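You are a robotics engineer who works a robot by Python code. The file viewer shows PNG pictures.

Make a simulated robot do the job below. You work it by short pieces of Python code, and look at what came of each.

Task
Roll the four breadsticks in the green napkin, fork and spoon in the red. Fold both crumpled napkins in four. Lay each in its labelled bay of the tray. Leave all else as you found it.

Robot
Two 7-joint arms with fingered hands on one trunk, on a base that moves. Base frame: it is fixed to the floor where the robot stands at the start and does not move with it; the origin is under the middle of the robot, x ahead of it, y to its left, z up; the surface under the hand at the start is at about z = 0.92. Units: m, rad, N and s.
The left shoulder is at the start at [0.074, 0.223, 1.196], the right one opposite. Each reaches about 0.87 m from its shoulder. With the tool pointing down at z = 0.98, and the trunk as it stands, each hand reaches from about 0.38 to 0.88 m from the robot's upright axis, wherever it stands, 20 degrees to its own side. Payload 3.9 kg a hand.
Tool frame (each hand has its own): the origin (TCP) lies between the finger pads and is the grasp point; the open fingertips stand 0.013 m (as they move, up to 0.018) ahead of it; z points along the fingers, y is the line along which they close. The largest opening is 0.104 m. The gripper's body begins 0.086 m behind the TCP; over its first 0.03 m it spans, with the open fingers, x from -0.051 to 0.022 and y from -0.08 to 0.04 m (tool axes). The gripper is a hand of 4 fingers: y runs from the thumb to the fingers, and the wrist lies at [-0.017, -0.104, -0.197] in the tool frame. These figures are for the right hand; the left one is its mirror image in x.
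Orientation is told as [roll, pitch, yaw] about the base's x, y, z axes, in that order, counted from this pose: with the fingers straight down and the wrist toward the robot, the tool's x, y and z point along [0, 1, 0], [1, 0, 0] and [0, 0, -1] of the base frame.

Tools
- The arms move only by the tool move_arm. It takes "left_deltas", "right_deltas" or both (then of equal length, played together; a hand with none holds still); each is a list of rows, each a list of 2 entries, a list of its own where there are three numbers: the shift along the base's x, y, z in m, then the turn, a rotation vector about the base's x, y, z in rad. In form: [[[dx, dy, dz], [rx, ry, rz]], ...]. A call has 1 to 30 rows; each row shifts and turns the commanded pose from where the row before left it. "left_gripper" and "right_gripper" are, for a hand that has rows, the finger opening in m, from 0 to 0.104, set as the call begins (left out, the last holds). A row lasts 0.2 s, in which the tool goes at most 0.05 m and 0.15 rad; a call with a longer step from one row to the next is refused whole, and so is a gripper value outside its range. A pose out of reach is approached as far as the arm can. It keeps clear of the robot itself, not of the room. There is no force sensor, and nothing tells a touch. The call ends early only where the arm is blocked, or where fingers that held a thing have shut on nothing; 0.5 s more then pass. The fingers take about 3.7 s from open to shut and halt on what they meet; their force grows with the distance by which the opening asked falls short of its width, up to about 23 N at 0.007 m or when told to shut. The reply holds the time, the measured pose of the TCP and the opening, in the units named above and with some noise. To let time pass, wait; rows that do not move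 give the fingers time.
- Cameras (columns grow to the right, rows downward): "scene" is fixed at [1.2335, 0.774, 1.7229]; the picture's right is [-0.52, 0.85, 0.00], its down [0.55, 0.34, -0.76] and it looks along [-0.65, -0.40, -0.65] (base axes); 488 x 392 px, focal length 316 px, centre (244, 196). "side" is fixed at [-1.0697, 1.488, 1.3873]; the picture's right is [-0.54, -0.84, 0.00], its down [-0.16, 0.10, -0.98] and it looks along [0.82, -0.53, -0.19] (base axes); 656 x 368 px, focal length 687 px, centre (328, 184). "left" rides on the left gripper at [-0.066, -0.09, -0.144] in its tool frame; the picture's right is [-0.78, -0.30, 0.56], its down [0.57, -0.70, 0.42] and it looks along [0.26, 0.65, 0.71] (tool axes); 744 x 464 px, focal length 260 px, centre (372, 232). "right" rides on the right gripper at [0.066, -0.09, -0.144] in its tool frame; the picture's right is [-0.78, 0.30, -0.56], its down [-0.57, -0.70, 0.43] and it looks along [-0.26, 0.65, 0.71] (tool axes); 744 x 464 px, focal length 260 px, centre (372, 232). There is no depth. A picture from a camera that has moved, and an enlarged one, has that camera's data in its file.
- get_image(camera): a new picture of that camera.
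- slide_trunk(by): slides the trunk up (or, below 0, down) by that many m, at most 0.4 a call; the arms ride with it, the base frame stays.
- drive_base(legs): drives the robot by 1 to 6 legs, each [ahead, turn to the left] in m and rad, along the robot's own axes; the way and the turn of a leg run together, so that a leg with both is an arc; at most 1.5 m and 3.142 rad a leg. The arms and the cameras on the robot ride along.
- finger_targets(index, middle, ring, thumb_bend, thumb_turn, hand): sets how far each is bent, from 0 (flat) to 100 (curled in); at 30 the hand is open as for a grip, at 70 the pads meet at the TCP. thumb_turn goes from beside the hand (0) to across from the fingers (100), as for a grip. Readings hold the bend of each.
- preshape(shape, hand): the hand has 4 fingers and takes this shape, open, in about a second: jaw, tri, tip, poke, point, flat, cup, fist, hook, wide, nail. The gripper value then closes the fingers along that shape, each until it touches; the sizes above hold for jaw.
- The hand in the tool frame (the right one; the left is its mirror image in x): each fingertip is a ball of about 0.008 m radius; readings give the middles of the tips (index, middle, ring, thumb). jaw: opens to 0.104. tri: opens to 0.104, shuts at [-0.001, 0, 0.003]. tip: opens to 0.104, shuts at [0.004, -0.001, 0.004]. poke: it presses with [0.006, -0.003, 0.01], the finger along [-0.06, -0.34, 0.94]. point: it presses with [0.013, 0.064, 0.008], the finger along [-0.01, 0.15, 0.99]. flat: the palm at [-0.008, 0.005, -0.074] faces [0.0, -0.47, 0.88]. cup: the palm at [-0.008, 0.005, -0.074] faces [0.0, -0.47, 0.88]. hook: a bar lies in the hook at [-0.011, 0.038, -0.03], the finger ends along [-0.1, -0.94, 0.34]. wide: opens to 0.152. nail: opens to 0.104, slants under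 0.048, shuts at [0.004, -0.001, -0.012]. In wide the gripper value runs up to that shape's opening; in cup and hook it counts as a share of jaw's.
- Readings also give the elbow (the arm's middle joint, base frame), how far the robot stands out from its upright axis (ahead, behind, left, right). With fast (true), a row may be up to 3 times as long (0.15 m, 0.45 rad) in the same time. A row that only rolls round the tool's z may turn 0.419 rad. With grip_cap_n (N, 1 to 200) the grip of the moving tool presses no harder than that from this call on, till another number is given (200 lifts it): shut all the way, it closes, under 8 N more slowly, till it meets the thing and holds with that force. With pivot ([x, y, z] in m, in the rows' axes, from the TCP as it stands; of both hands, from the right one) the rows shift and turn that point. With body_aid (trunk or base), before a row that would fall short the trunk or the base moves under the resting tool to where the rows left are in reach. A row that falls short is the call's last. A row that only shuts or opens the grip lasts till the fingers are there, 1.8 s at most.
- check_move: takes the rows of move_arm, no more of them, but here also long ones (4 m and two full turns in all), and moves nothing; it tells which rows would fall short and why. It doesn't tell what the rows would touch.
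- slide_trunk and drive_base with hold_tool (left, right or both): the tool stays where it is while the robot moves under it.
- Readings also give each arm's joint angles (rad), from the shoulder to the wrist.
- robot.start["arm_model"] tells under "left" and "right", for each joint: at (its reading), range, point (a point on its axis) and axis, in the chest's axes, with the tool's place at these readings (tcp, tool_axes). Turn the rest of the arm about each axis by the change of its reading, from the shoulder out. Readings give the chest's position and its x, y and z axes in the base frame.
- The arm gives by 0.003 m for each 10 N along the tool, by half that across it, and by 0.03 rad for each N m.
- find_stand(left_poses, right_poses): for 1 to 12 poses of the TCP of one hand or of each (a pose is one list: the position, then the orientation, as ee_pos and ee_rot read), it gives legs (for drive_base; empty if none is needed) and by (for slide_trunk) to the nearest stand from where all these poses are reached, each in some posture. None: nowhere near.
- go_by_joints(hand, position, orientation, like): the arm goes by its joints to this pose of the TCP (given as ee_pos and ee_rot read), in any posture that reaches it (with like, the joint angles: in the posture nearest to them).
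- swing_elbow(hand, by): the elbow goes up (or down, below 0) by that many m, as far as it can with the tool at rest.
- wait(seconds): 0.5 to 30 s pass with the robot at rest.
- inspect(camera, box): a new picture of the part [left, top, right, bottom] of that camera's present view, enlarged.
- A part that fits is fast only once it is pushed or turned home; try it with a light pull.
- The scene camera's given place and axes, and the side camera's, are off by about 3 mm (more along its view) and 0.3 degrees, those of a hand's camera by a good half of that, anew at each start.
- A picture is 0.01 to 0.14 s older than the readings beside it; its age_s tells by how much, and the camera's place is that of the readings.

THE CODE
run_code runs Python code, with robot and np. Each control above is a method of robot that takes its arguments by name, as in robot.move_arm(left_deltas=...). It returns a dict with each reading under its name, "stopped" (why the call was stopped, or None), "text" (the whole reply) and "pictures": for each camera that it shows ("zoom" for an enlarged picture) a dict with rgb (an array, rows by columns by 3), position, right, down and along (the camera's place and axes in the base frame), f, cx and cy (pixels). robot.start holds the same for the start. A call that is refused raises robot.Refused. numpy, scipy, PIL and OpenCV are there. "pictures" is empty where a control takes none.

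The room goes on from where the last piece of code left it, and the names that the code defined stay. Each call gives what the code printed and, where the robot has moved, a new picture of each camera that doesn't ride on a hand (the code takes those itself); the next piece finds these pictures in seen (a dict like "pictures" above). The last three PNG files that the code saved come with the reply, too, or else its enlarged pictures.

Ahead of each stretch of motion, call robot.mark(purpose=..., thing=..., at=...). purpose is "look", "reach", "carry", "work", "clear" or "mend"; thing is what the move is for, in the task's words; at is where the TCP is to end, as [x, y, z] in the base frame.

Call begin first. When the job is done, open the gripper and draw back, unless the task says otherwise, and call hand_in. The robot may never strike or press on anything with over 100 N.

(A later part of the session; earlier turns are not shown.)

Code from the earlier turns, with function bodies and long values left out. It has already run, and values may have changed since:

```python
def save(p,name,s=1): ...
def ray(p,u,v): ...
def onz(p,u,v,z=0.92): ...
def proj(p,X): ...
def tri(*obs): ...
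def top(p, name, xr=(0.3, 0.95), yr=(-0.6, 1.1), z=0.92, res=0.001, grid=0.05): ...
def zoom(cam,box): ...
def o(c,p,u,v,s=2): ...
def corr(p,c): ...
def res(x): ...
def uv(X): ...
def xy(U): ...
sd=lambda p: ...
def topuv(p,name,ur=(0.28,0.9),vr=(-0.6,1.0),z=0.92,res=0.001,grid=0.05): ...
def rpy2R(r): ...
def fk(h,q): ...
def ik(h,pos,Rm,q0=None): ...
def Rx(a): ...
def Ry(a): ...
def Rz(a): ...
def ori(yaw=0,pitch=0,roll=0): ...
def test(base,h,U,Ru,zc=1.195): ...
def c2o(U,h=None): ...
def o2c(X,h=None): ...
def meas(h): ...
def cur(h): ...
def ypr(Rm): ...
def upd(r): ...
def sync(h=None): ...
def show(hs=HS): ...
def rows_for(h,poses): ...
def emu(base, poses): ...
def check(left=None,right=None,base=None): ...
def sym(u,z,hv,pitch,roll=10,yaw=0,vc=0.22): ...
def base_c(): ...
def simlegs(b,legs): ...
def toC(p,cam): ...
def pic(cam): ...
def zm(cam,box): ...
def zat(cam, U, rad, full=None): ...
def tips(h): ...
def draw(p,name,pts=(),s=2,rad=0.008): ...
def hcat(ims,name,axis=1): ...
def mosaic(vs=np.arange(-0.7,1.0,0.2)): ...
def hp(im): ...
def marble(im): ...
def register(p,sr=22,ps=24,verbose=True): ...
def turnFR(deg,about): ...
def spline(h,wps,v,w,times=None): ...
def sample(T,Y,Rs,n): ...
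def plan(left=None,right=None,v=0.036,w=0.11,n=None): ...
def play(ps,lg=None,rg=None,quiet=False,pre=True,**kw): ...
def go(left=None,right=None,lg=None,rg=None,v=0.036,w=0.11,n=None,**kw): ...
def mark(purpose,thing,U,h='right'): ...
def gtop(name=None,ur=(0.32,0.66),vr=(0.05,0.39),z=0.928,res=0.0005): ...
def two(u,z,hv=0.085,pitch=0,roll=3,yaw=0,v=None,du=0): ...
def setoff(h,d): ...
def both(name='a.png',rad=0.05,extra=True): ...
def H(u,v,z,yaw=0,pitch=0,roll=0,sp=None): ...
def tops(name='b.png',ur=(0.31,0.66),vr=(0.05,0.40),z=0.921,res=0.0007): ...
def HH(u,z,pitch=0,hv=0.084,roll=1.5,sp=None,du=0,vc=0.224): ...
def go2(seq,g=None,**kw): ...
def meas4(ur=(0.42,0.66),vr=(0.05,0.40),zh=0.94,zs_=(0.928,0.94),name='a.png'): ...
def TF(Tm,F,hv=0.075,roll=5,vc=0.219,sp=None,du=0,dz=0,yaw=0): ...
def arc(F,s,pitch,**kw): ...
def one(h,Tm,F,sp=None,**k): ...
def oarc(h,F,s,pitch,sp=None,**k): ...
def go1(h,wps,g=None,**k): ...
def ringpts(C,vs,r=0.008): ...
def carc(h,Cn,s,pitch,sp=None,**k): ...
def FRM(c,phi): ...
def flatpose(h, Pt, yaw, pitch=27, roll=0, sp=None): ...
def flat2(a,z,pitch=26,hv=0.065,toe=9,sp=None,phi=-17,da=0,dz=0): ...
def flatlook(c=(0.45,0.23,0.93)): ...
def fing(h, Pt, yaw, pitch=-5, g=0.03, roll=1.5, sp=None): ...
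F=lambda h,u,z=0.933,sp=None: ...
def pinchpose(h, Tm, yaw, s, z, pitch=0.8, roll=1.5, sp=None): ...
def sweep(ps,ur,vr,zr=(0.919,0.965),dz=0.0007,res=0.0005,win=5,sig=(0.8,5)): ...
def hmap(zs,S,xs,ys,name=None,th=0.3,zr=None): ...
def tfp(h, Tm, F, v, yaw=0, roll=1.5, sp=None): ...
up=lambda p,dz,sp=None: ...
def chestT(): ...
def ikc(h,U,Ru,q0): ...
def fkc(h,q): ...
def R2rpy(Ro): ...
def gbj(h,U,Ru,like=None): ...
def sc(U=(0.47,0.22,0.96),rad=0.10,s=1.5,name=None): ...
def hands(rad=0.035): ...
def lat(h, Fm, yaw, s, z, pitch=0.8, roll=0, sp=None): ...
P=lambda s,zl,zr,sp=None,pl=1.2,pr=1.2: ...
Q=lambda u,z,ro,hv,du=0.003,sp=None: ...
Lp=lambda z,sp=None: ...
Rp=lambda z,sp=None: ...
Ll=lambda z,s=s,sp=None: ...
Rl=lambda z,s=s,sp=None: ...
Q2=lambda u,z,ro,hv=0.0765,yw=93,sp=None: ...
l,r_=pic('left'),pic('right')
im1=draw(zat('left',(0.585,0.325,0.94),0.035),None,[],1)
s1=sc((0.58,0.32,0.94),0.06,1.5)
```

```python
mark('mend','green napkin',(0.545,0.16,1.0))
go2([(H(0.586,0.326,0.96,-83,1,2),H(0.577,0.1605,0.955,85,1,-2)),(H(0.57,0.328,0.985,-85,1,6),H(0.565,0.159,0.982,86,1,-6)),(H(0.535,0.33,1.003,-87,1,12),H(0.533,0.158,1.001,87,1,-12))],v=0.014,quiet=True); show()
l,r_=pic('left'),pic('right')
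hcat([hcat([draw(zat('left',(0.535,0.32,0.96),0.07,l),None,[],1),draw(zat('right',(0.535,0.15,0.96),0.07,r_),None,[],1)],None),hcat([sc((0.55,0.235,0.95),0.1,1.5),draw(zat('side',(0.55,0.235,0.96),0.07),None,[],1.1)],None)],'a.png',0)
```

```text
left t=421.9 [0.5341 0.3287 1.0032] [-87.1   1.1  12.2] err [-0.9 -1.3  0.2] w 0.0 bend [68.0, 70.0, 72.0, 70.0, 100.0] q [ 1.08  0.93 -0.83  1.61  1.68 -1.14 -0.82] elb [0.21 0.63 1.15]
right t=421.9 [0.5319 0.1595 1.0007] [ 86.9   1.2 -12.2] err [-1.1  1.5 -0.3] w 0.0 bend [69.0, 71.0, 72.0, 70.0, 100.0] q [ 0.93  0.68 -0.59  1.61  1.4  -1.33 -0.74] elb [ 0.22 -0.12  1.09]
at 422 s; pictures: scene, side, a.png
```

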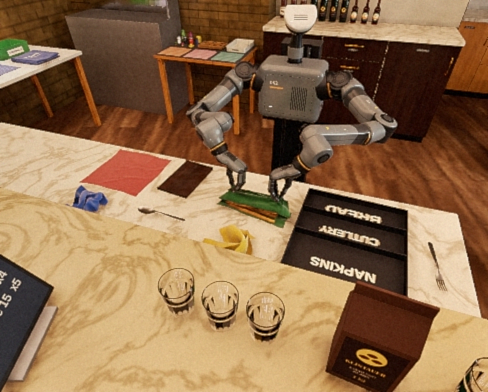

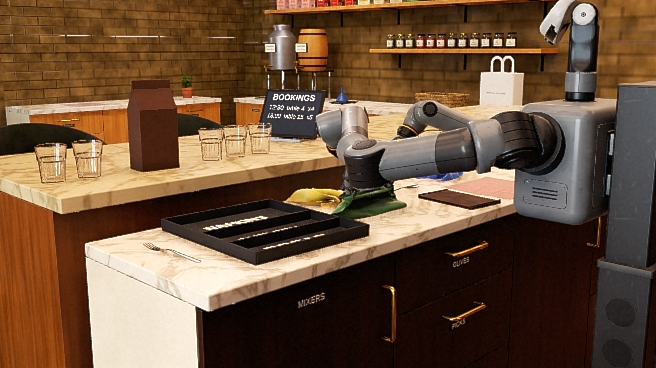

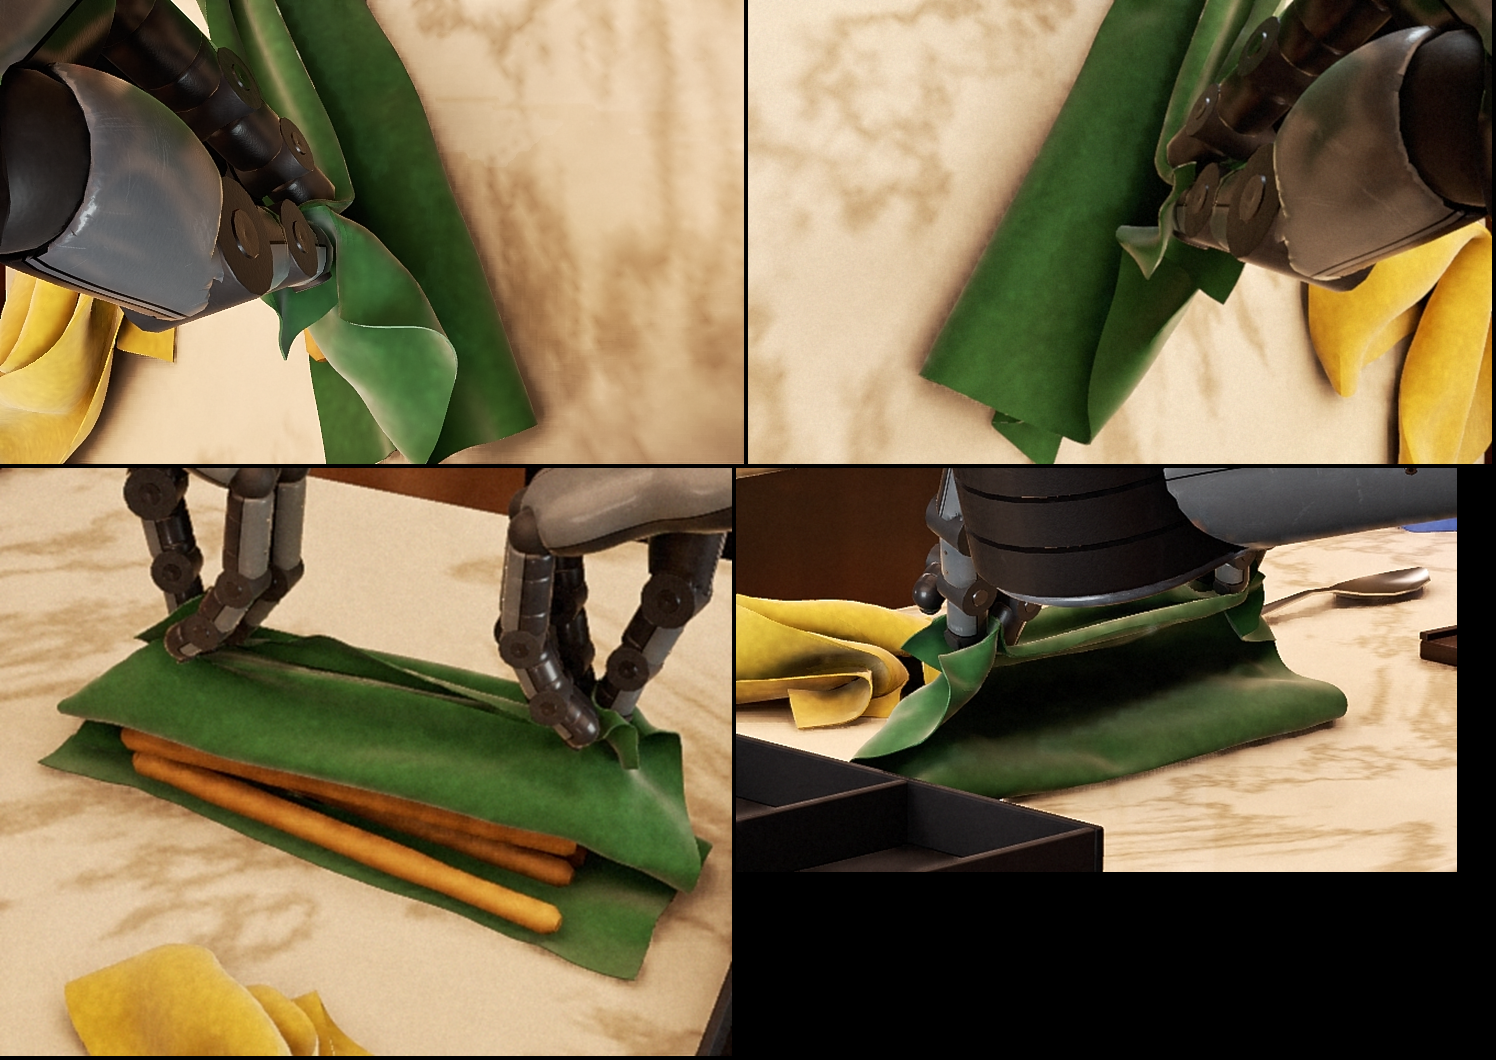

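```python
mark('mend','green napkin',(0.42,0.158,0.94))
Q3=lambda u,z,ro,yw=90,sp=None:(H(u+0.001,0.329,z,-yw,1,ro,sp),H(u-0.001,0.158,z,yw,1,-ro,sp))
go2([Q3(0.485,1.0,10,89),Q3(0.445,0.975,6),Q3(0.425,0.95,3)],v=0.02,quiet=True); show()
l,r_=pic('left'),pic('right')
hcat([hcat([draw(zat('left',(0.45,0.32,0.93),0.07,l),None,[],1),draw(zat('right',(0.45,0.15,0.93),0.07,r_),None,[],1)],None),hcat([sc((0.52,0.235,0.93),0.11,1.5),draw(zat('side',(0.5,0.235,0.94),0.07),None,[],1.1)],None)],'a.png',0)
```

```text
left t=424.2 [0.4254 0.3272 0.9498] [-89.8   1.4   3.2] err [-0.6 -1.8 -0.2] w 0.0 bend [68.0, 70.0, 72.0, 70.0, 100.0] q [ 0.87  1.07 -0.81  1.93  1.73 -1.12 -0.71] elb [0.16 0.67 1.13]
right t=424.2 [0.4237 0.1592 0.9507] [90.1  1.2 -3. ] err [-0.3  1.2  0.7] w 0.0 bend [69.0, 71.0, 72.0, 70.0, 100.0] q [ 0.7   0.78 -0.57  1.93  1.46 -1.37 -0.62] elb [ 0.17 -0.16  1.06]
at 425 s; pictures: scene, side, a.png
```

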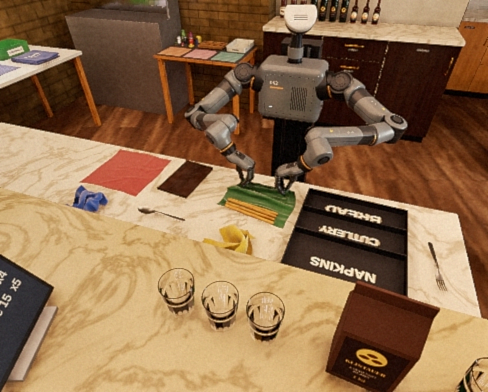

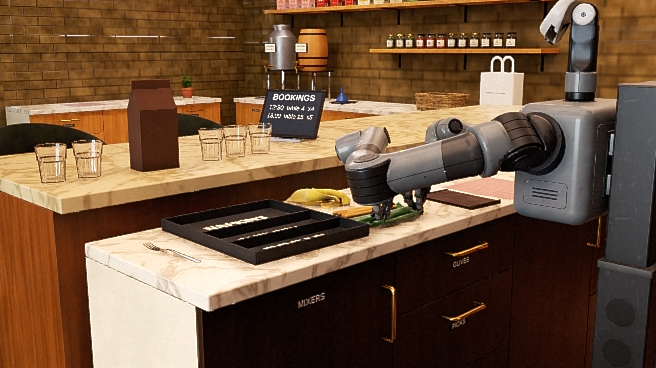

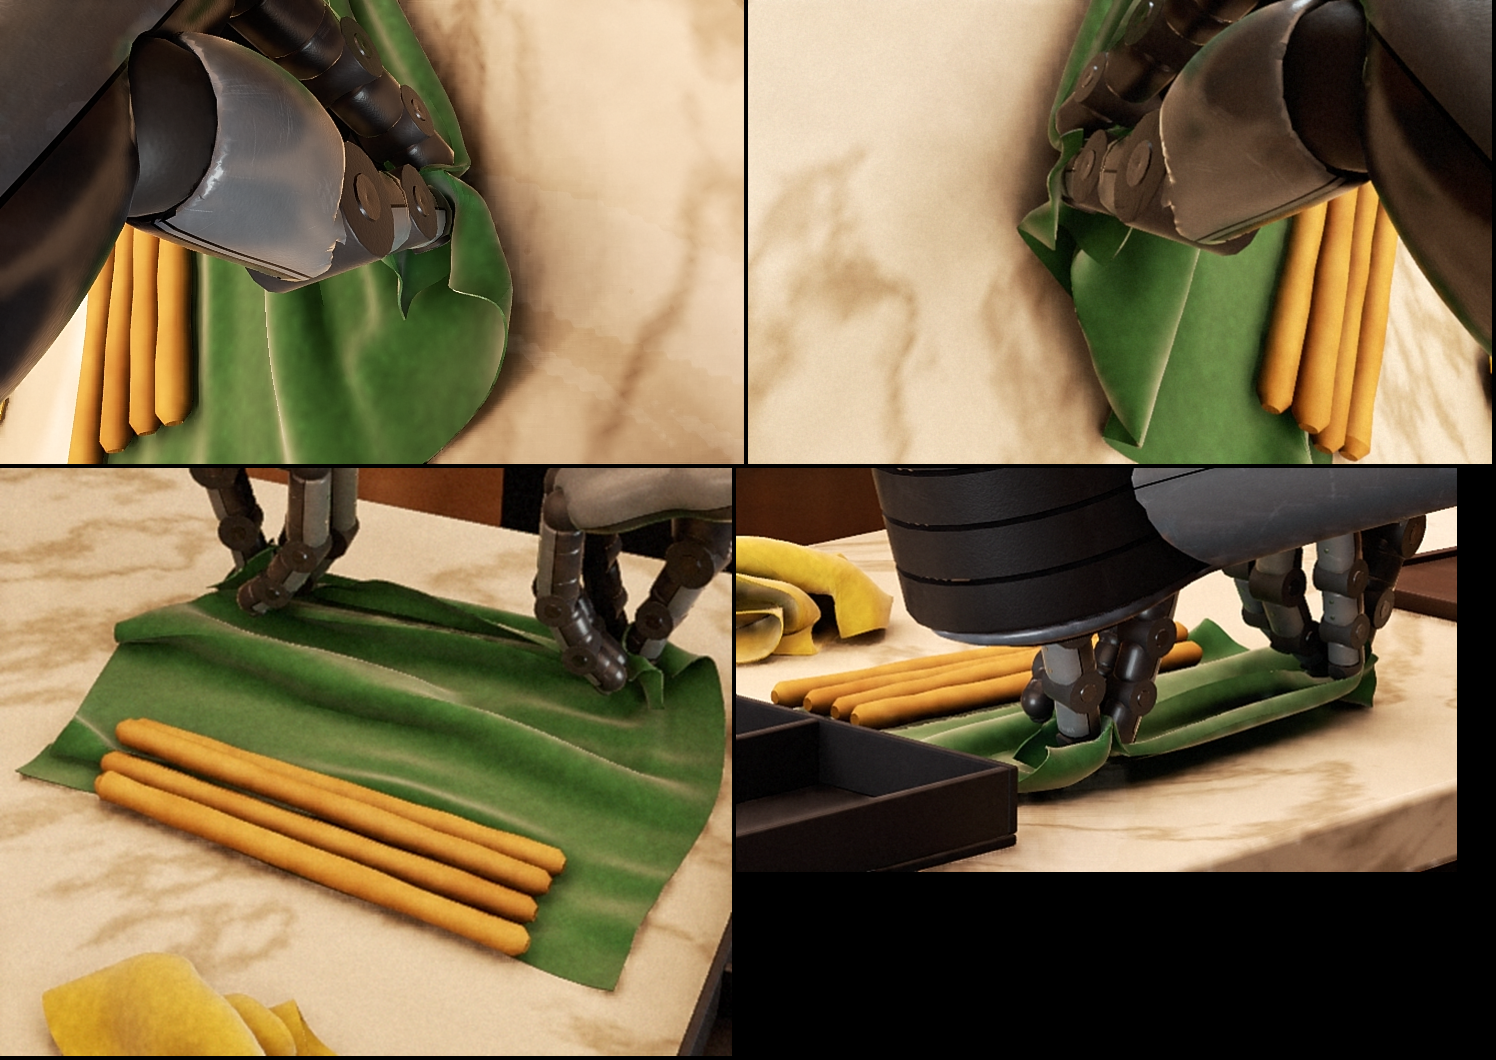

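```python
go2([Q3(0.412,0.943,2),Q3(0.402,0.938,1)],v=0.005,quiet=True)
mark('clear','green napkin',(0.41,0.158,0.99))
go2([Q3(0.402,0.939,1)],g=0.026,n=5,quiet=True)
go2([Q3(0.402,0.962,1),(H(0.42,0.33,0.995,-70,1,0),H(0.42,0.15,0.995,70,1,0))],v=0.02,quiet=True); show()
meas4((0.35,0.64),(0.06,0.40),0.927,(0.921,0.927),'a.png')
hcat([sc((0.52,0.235,0.93),0.11,1.5),draw(zat('side',(0.5,0.235,0.94),0.07),None,[],1.1)],'b.png')
```

```text
left t=432.7 [0.4194 0.329  0.9947] [-70.    1.2  -0.1] err [-0.6 -1.  -0.3] w 0.0258 bend [60.0, 60.0, 60.0, 60.0, 100.0] q [ 0.89  1.19 -0.8   2.09  1.61 -1.04 -0.23] elb [0.15 0.69 1.16]
right t=432.7 [0.4195 0.1499 0.9943] [69.9  1.   0. ] err [-0.5 -0.1 -0.7] w 0.027 bend [60.0, 60.0, 59.0, 60.0, 100.0] q [ 0.68  0.84 -0.51  2.08  1.33 -1.35 -0.18] elb [ 0.16 -0.17  1.07]
at 433 s; pictures: scene, side, a.png, b.png
```

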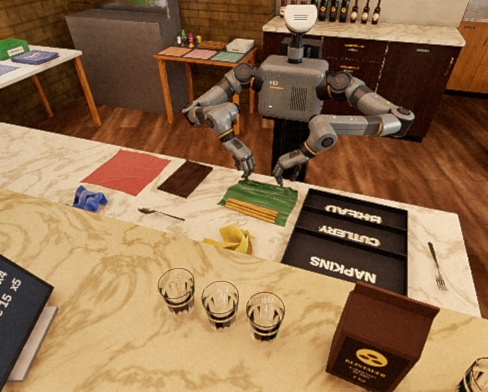

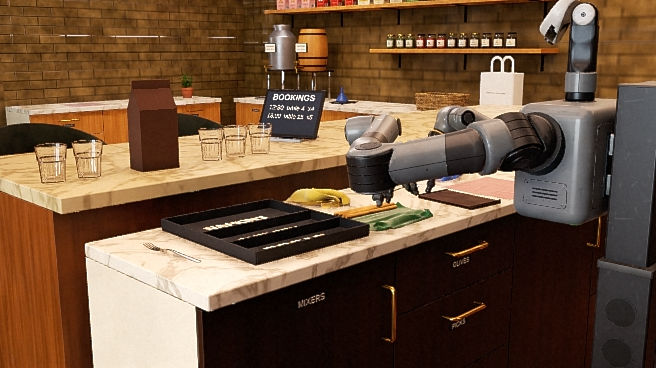

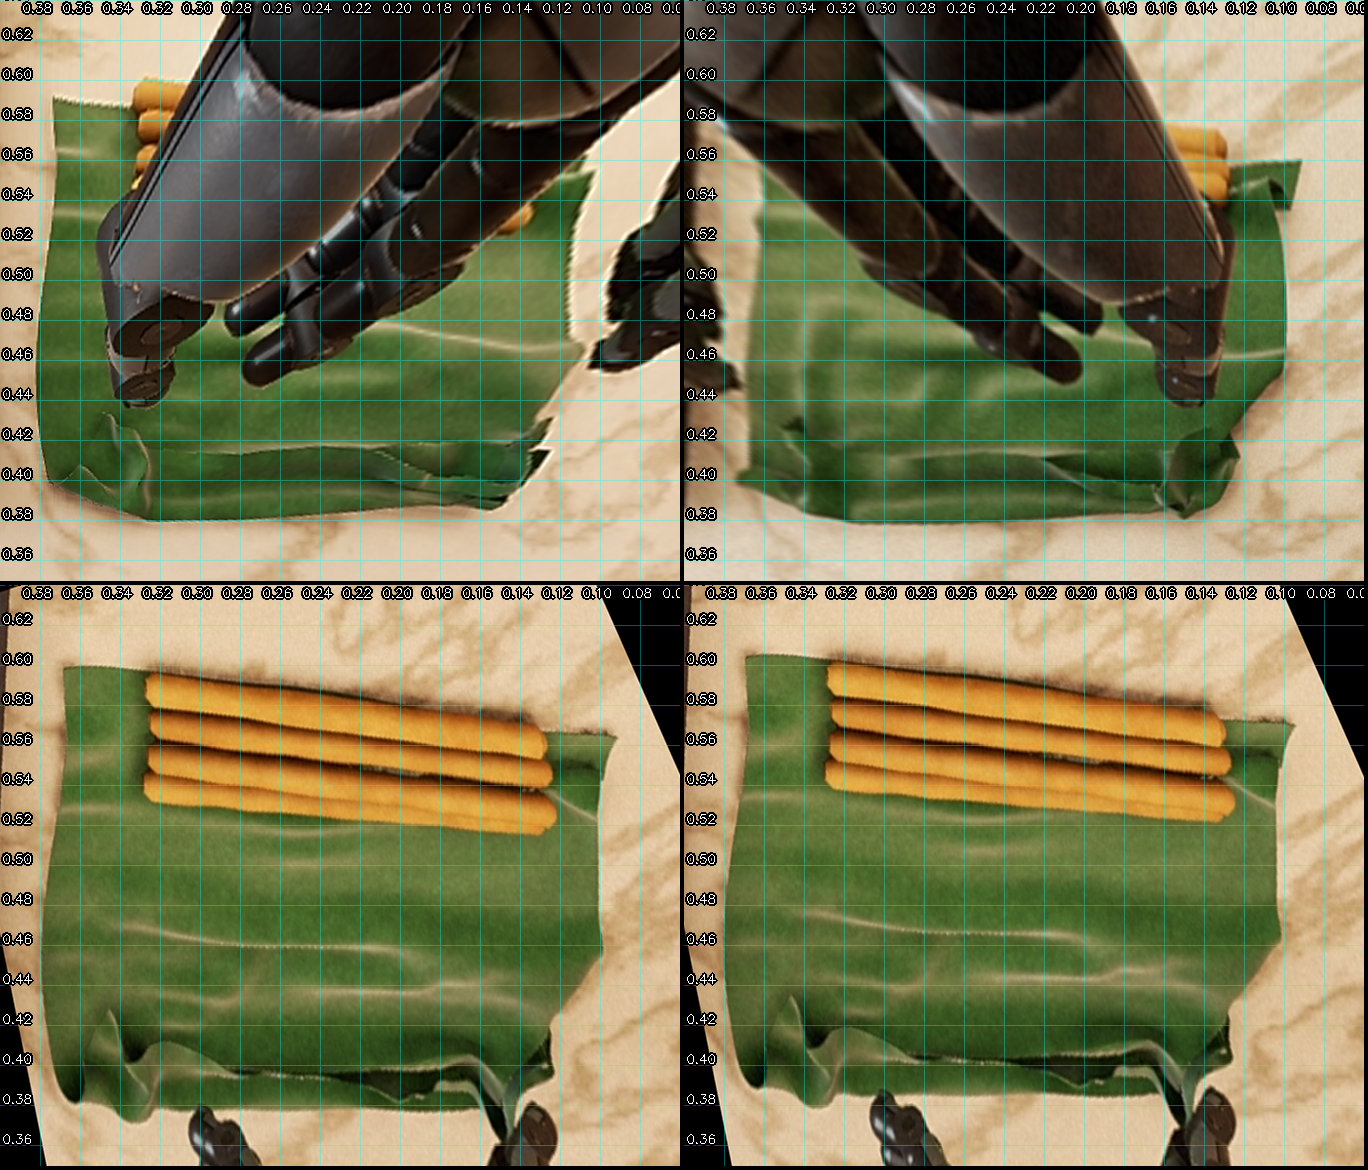

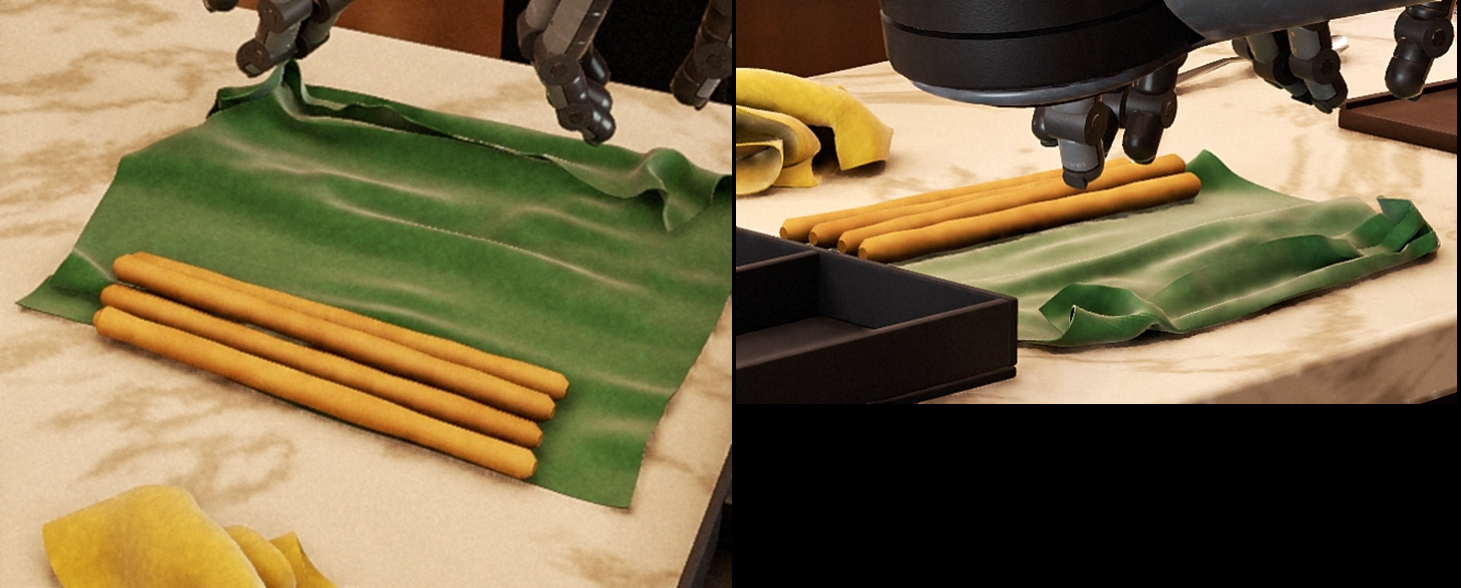

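```python
def byF(U,yaw,pitch,roll,op,sp=None):
    Rm=ori(yaw,pitch,roll); p=np.array(U)-Rm@np.array([0,op/2+0.008,0.0037])
    return H(p[0],p[1],p[2],yaw,pitch,roll,sp)
mark('mend','green napkin',(0.32,0.16,0.937))
op=0.03
B=lambda u,z,sp=None:(byF((u,0.318,z-0.002),-8,-8,-1.5,op,sp),byF((u,0.162,z),8,-8,1.5,op,sp))
go2([(H(0.412,0.325,0.985,-35,-3,0),H(0.412,0.155,0.985,35,-3,0)),B(0.44,0.955),B(0.438,0.934)],g=op,quiet=True); show()
print(tips('left').round(4)); print(tips('right').round(4))
hcat([hands(0.05),hcat([sc((0.43,0.235,0.93),0.11,1.5),draw(zat('side',(0.41,0.235,0.93),0.06),None,[],1.1)],None)],'a.png',0)
```

```text
left t=435.3 [0.4156 0.321  0.9383] [-8.  -7.9 -1.2] err [-0.4 -0.2 -0.6] w 0.0289 bend [59.0, 59.0, 58.0, 59.0, 100.0] q [ 0.88  1.03 -1.03  2.2   0.8  -1.37  1.19] elb [0.17 0.66 1.12]
right t=435.3 [0.4156 0.159  0.9404] [ 8.  -7.9  1.5] err [-0.4  0.2 -0.5] w 0.0298 bend [59.0, 59.0, 58.0, 59.0, 100.0] q [ 0.66  0.7  -0.78  2.14  0.6  -1.63  1.02] elb [ 0.16 -0.14  1.03]
[[0.4354 0.3089 0.9311]
 [0.4388 0.3292 0.9314]
 [0.4426 0.349  0.9332]
 [0.3916 0.3242 0.9382]]
[[0.4353 0.1709 0.9335]
 [0.4391 0.1516 0.9327]
 [0.4414 0.1321 0.9353]
 [0.3925 0.1562 0.9406]]
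at 435 s; pictures: scene, side, a.png
```

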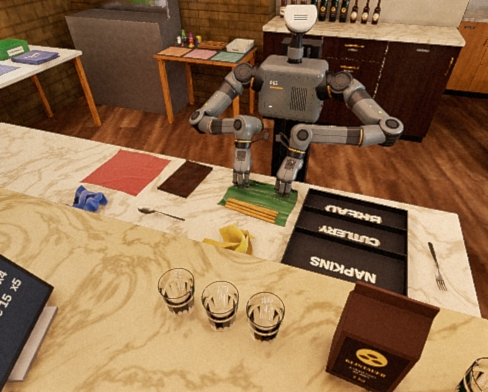

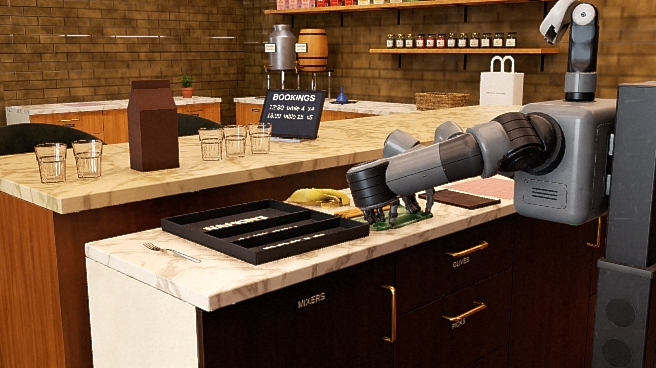

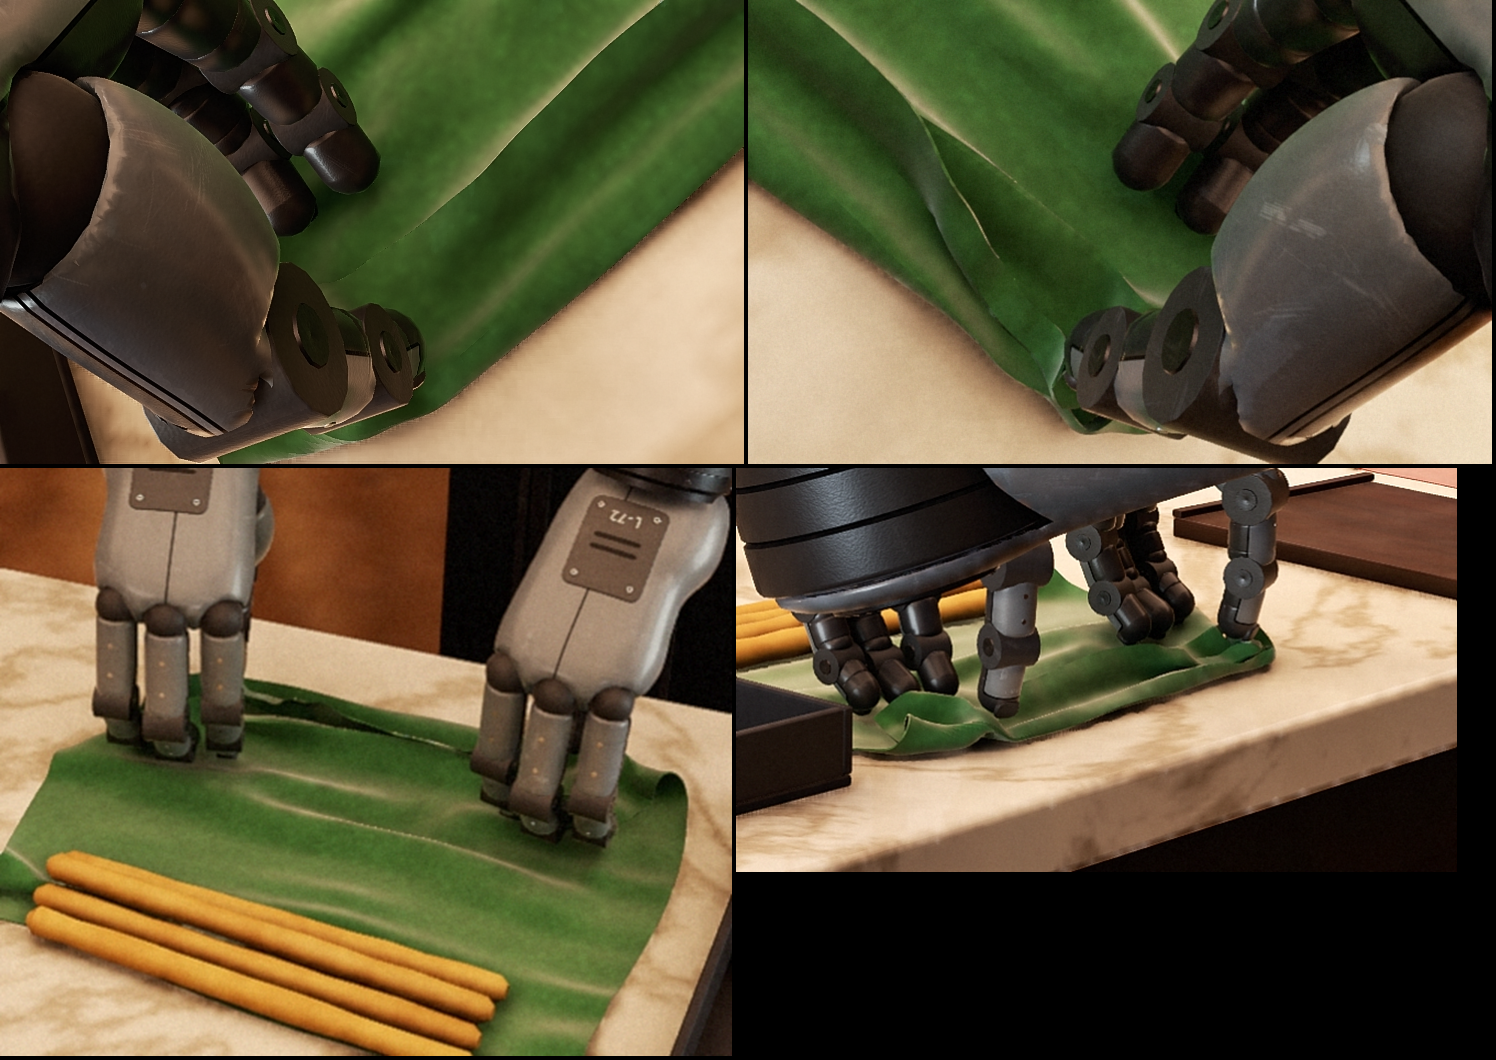

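```python
go2([B(0.41,0.9325),B(0.378,0.9325)],v=0.008,quiet=True); show()
hcat([hands(0.05),hcat([sc((0.45,0.235,0.93),0.12,1.5),draw(zat('side',(0.39,0.235,0.93),0.06),None,[],1.1)],None)],'a.png',0)
```

```text
left t=437.4 [0.3554 0.3213 0.9369] [-8.1 -7.9 -1. ] err [-0.6  0.1 -0.5] w 0.0289 bend [59.0, 59.0, 58.0, 59.0, 100.0] q [ 0.8   1.12 -1.04  2.41  0.74 -1.42  1.3 ] elb [0.14 0.68 1.13]
right t=437.4 [0.356  0.1582 0.9391] [ 8.  -7.9  1.4] err [ 0.1 -0.6 -0.3] w 0.0298 bend [59.0, 58.0, 58.0, 59.0, 100.0] q [ 0.56  0.76 -0.81  2.34  0.55 -1.7   1.11] elb [ 0.14 -0.16  1.02]
at 437 s; pictures: scene, side, a.png
```

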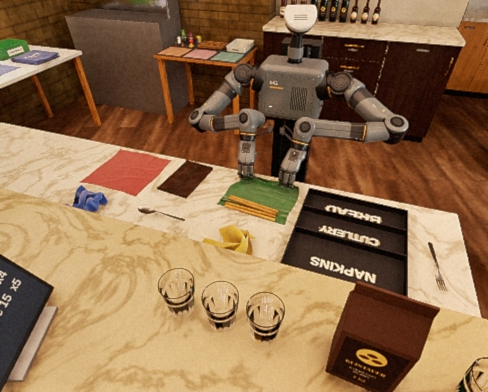

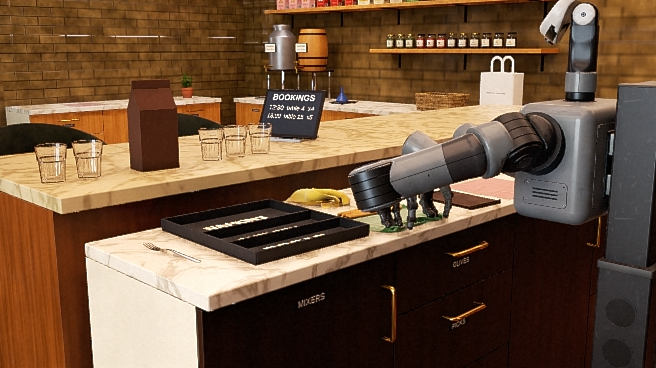

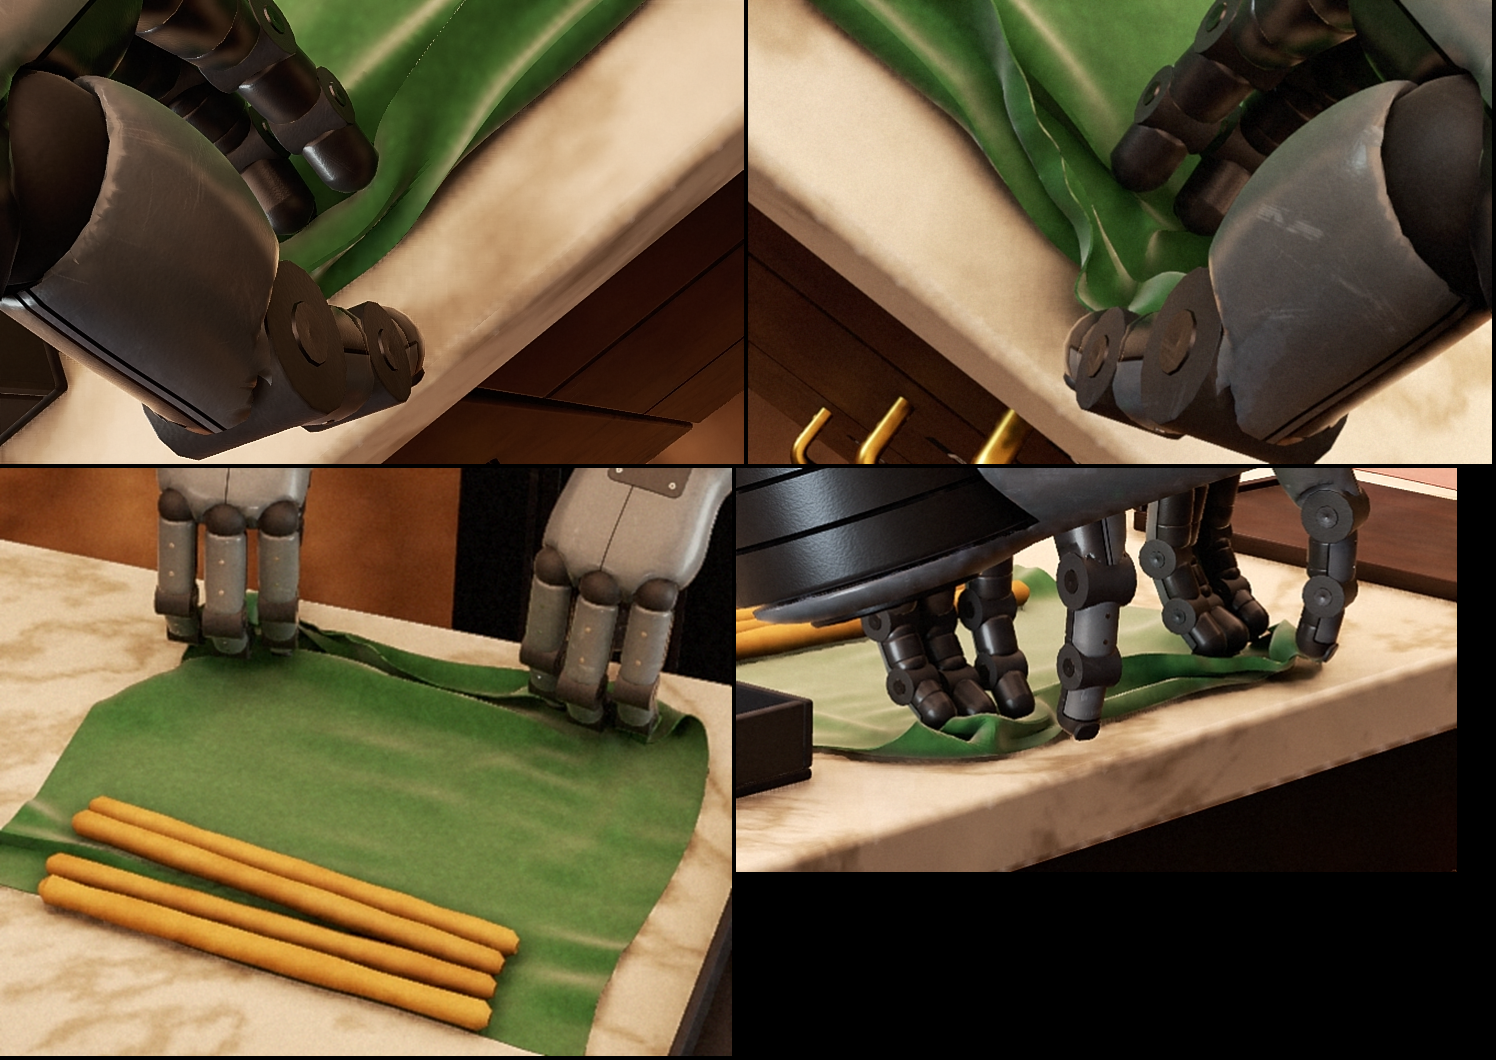

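```python
go2([B(0.352,0.9325),B(0.332,0.934)],v=0.007,quiet=True); show()
hcat([hands(0.05),hcat([sc((0.45,0.235,0.93),0.12,1.5),draw(zat('side',(0.37,0.235,0.93),0.06),None,[],1.1)],None)],'a.png',0)
```

```text
left t=439.3 [0.3098 0.321  0.9383] [-8.4 -7.8 -1.6] err [-0.2 -0.2 -0.6] w 0.0289 bend [59.0, 59.0, 58.0, 59.0, 100.0] q [ 0.39  0.83 -0.75  2.51  0.49 -1.71  1.08] elb [0.09 0.65 1.01]
right t=439.3 [0.3091 0.1583 0.9402] [ 8.  -7.9  1.4] err [-0.8 -0.5 -0.7] w 0.0298 bend [59.0, 58.0, 58.0, 59.0, 100.0] q [ 0.5   0.78 -0.85  2.48  0.48 -1.76  1.17] elb [ 0.12 -0.17  1.02]
at 439 s; pictures: scene, side, a.png
```

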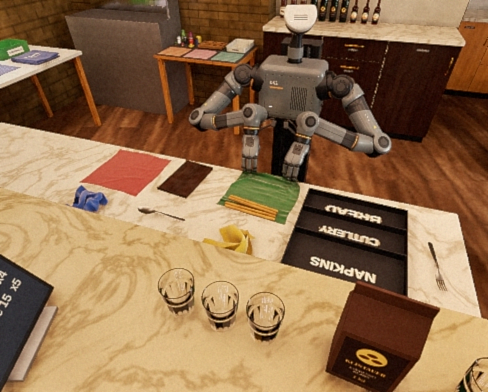

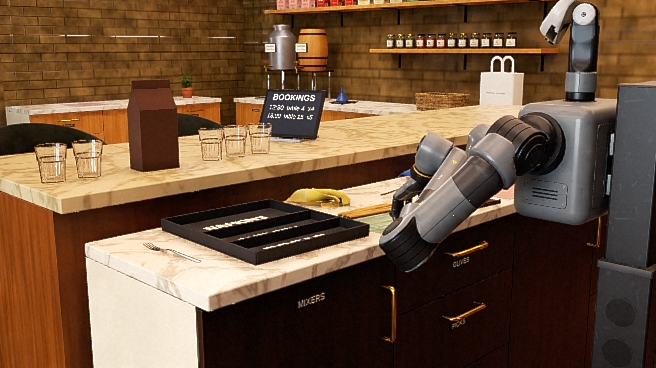

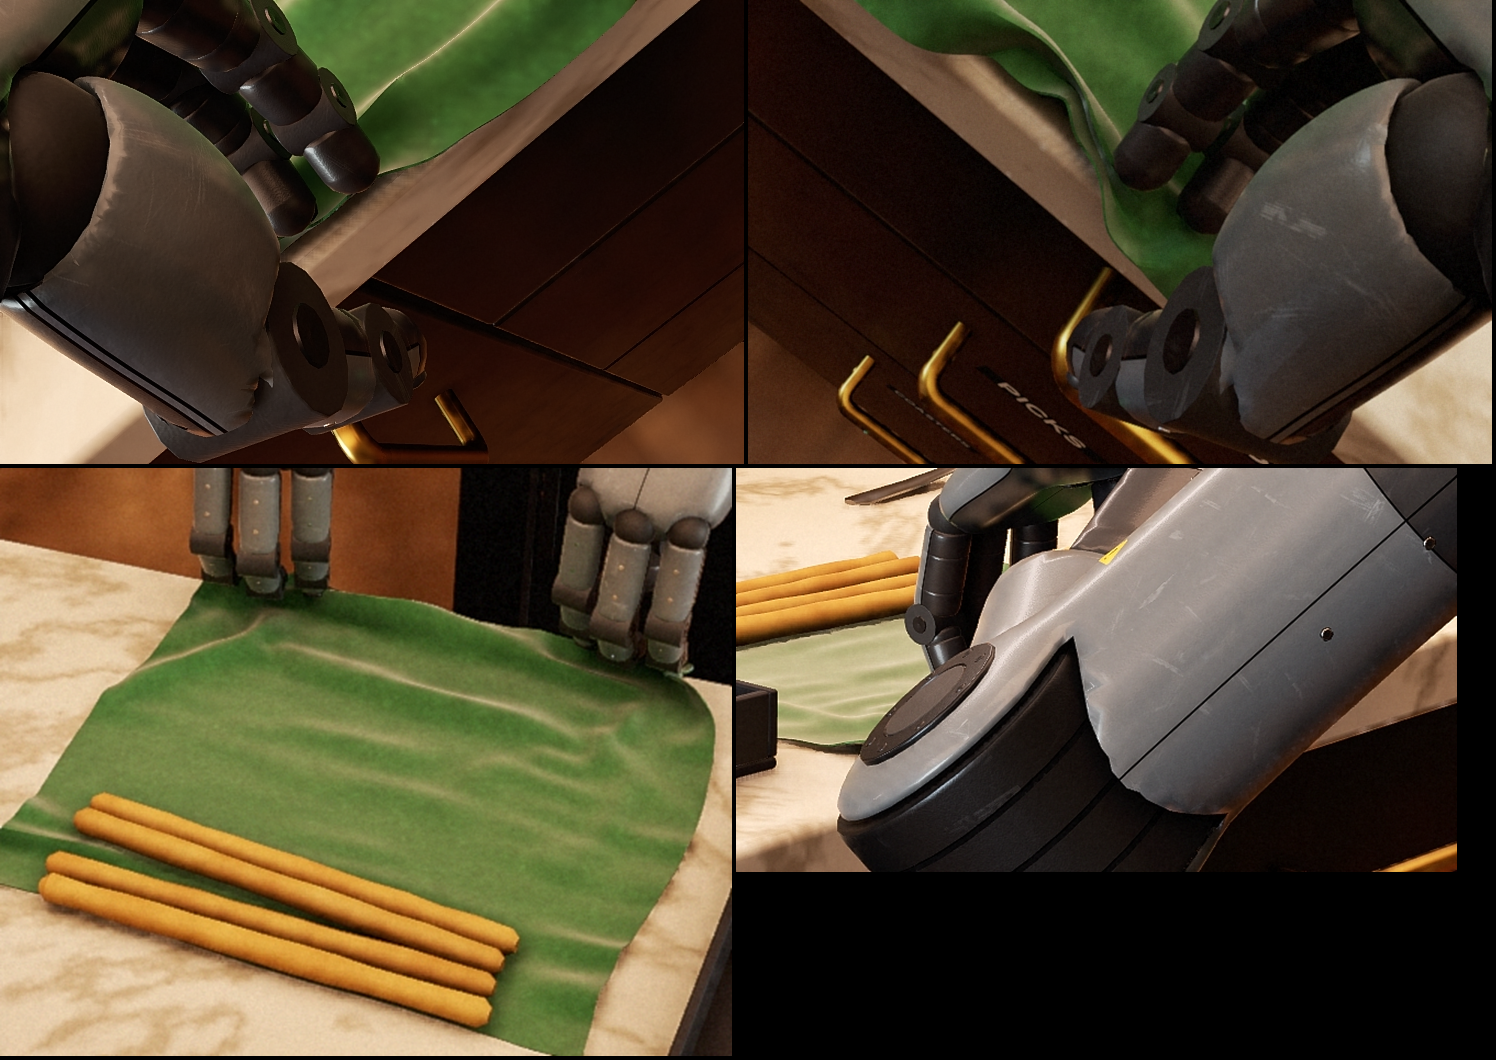

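```python
mark('reach','breadsticks',(0.56,0.25,0.935),'left')
go([H(0.305,0.321,0.965,-8,-6,-1.5),H(0.40,0.30,1.0,-6,-2,-1.5),H(0.545,0.255,0.995,-6,0.8,-1.5)],
   [H(0.304,0.158,0.967,8,-6,1.5),H(0.35,0.11,1.0,30,-2,0),H(0.42,0.05,1.02,55,0,0)],lg=0.075,rg=0.04,quiet=True); show()
meas4((0.31,0.62),(0.06,0.40),0.927,(0.921,0.927),'a.png')
l=pic('left')
hcat([sc((0.54,0.2,0.93),0.09,1.5),draw(zat('left',(0.55,0.19,0.93),0.07,l),None,[],1)],'b.png')
```

```text
left t=441.9 [0.5448 0.2548 0.994 ] [-6.   0.9 -1.2] err [-0.2 -0.2 -1. ] w 0.0756 bend [41.0, 41.0, 41.0, 41.0, 99.0] q [ 0.8   0.26 -0.55  1.64  0.3  -1.58  0.7 ] elb [0.2  0.48 1.02]
right t=441.9 [0.4196 0.0491 1.0198] [55.  -0.   0.2] err [-0.4 -0.9 -0.2] w 0.039 bend [55.0, 55.0, 55.0, 56.0, 100.0] q [ 0.45  0.6  -0.07  2.14  1.09 -1.74 -0.18] elb [ 0.12 -0.14  1.  ]
at 442 s; pictures: scene, side, a.png, b.png
```

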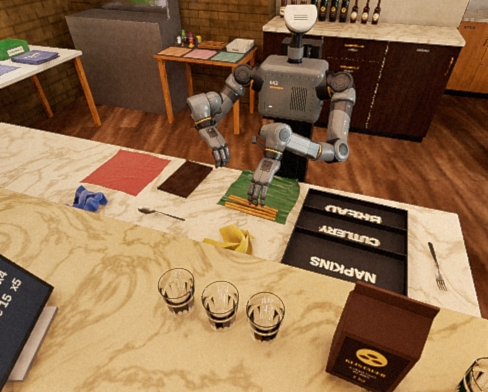

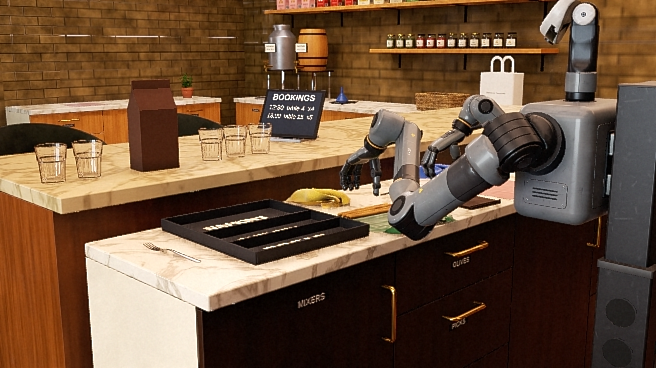

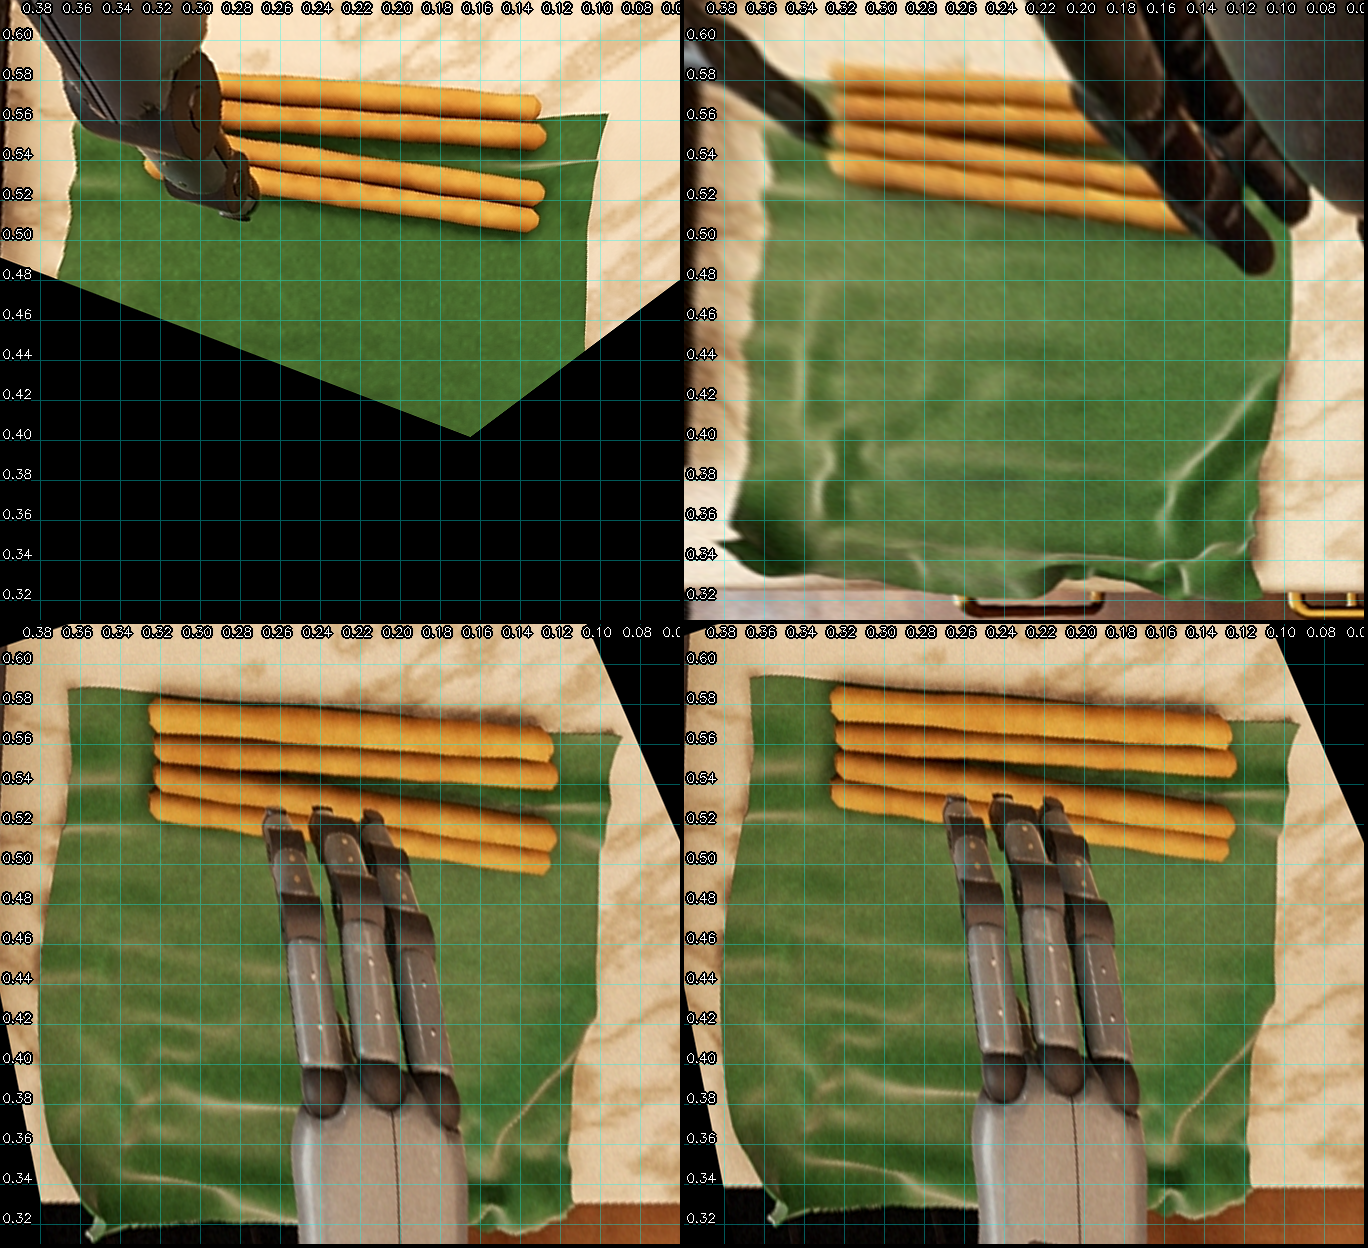

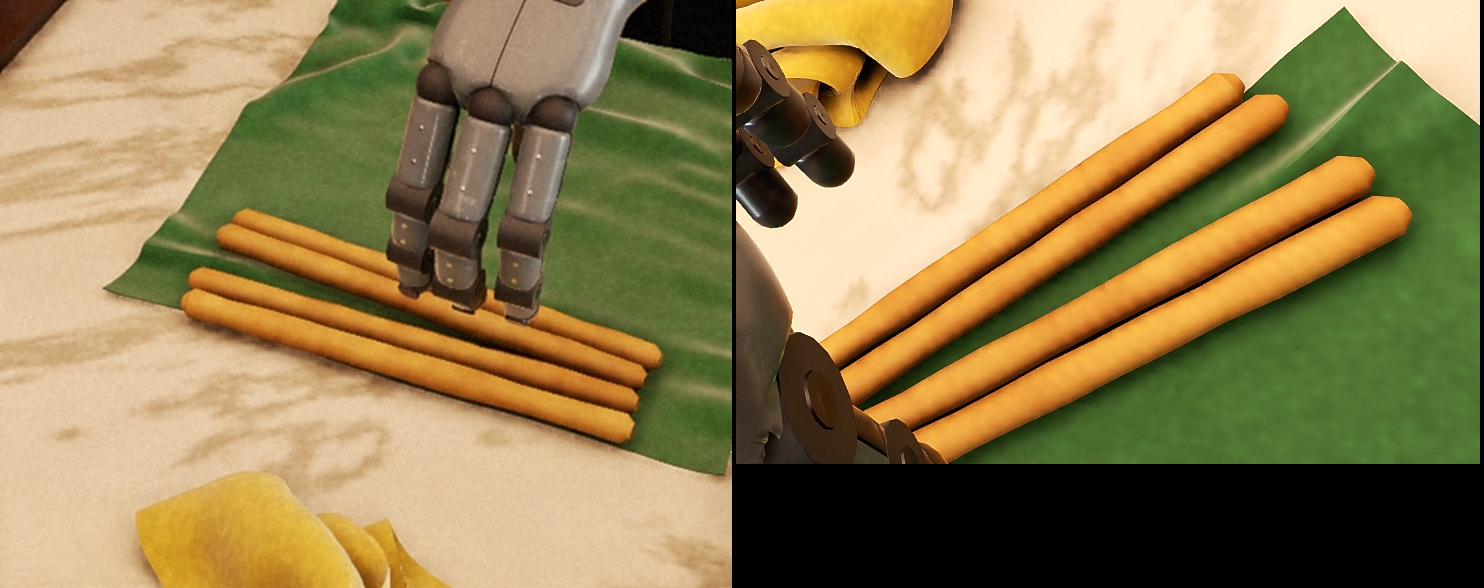

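```python
G=lambda z,u=0.548,yw=-5:H(u,0.24,z,yw,0.8,-1.5)
go1('left',[G(0.965),G(0.9345)],v=0.015,quiet=True); show(['left']); print(tips('left').round(4))
im1=draw(zat('left',(0.55,0.20,0.93),0.07),None,[],1)
go1('left',[G(0.9345)],g=0.048,n=7,grip_cap_n=4,quiet=True); show(['left']); print(tips('left').round(4))
hcat([hcat([im1,draw(zat('left',(0.55,0.20,0.93),0.07),None,[],1)],None),hcat([sc((0.55,0.22,0.93),0.09,1.5),draw(zat('right',(0.55,0.2,0.93),0.07),None,[],1)],None)],'a.png',0)
```

```text
left t=443.2 [0.547  0.2395 0.933 ] [-5.1  0.8 -1.2] err [-1.  -0.5 -1.5] w 0.0756 bend [41.0, 41.0, 41.0, 41.0, 99.0] q [ 0.74  0.23 -0.63  1.56  0.22 -1.45  0.75] elb [0.19 0.48 1.  ]
[[0.5907 0.2249 0.9298]
 [0.5931 0.2466 0.9289]
 [0.5949 0.2685 0.9313]
 [0.5005 0.2439 0.9293]]
left t=445.4 [0.547  0.2397 0.9334] [-5.1  0.8 -1.2] err [-1.  -0.3 -1.1] w 0.0473 bend [51.0, 51.0, 51.0, 52.0, 100.0] q [ 0.74  0.23 -0.63  1.56  0.22 -1.45  0.75] elb [0.19 0.48 1.  ]
[[0.5776 0.2266 0.9299]
 [0.5799 0.2481 0.929 ]
 [0.5822 0.2695 0.9321]
 [0.5144 0.2426 0.9302]]
at 446 s; pictures: scene, side, a.png
```

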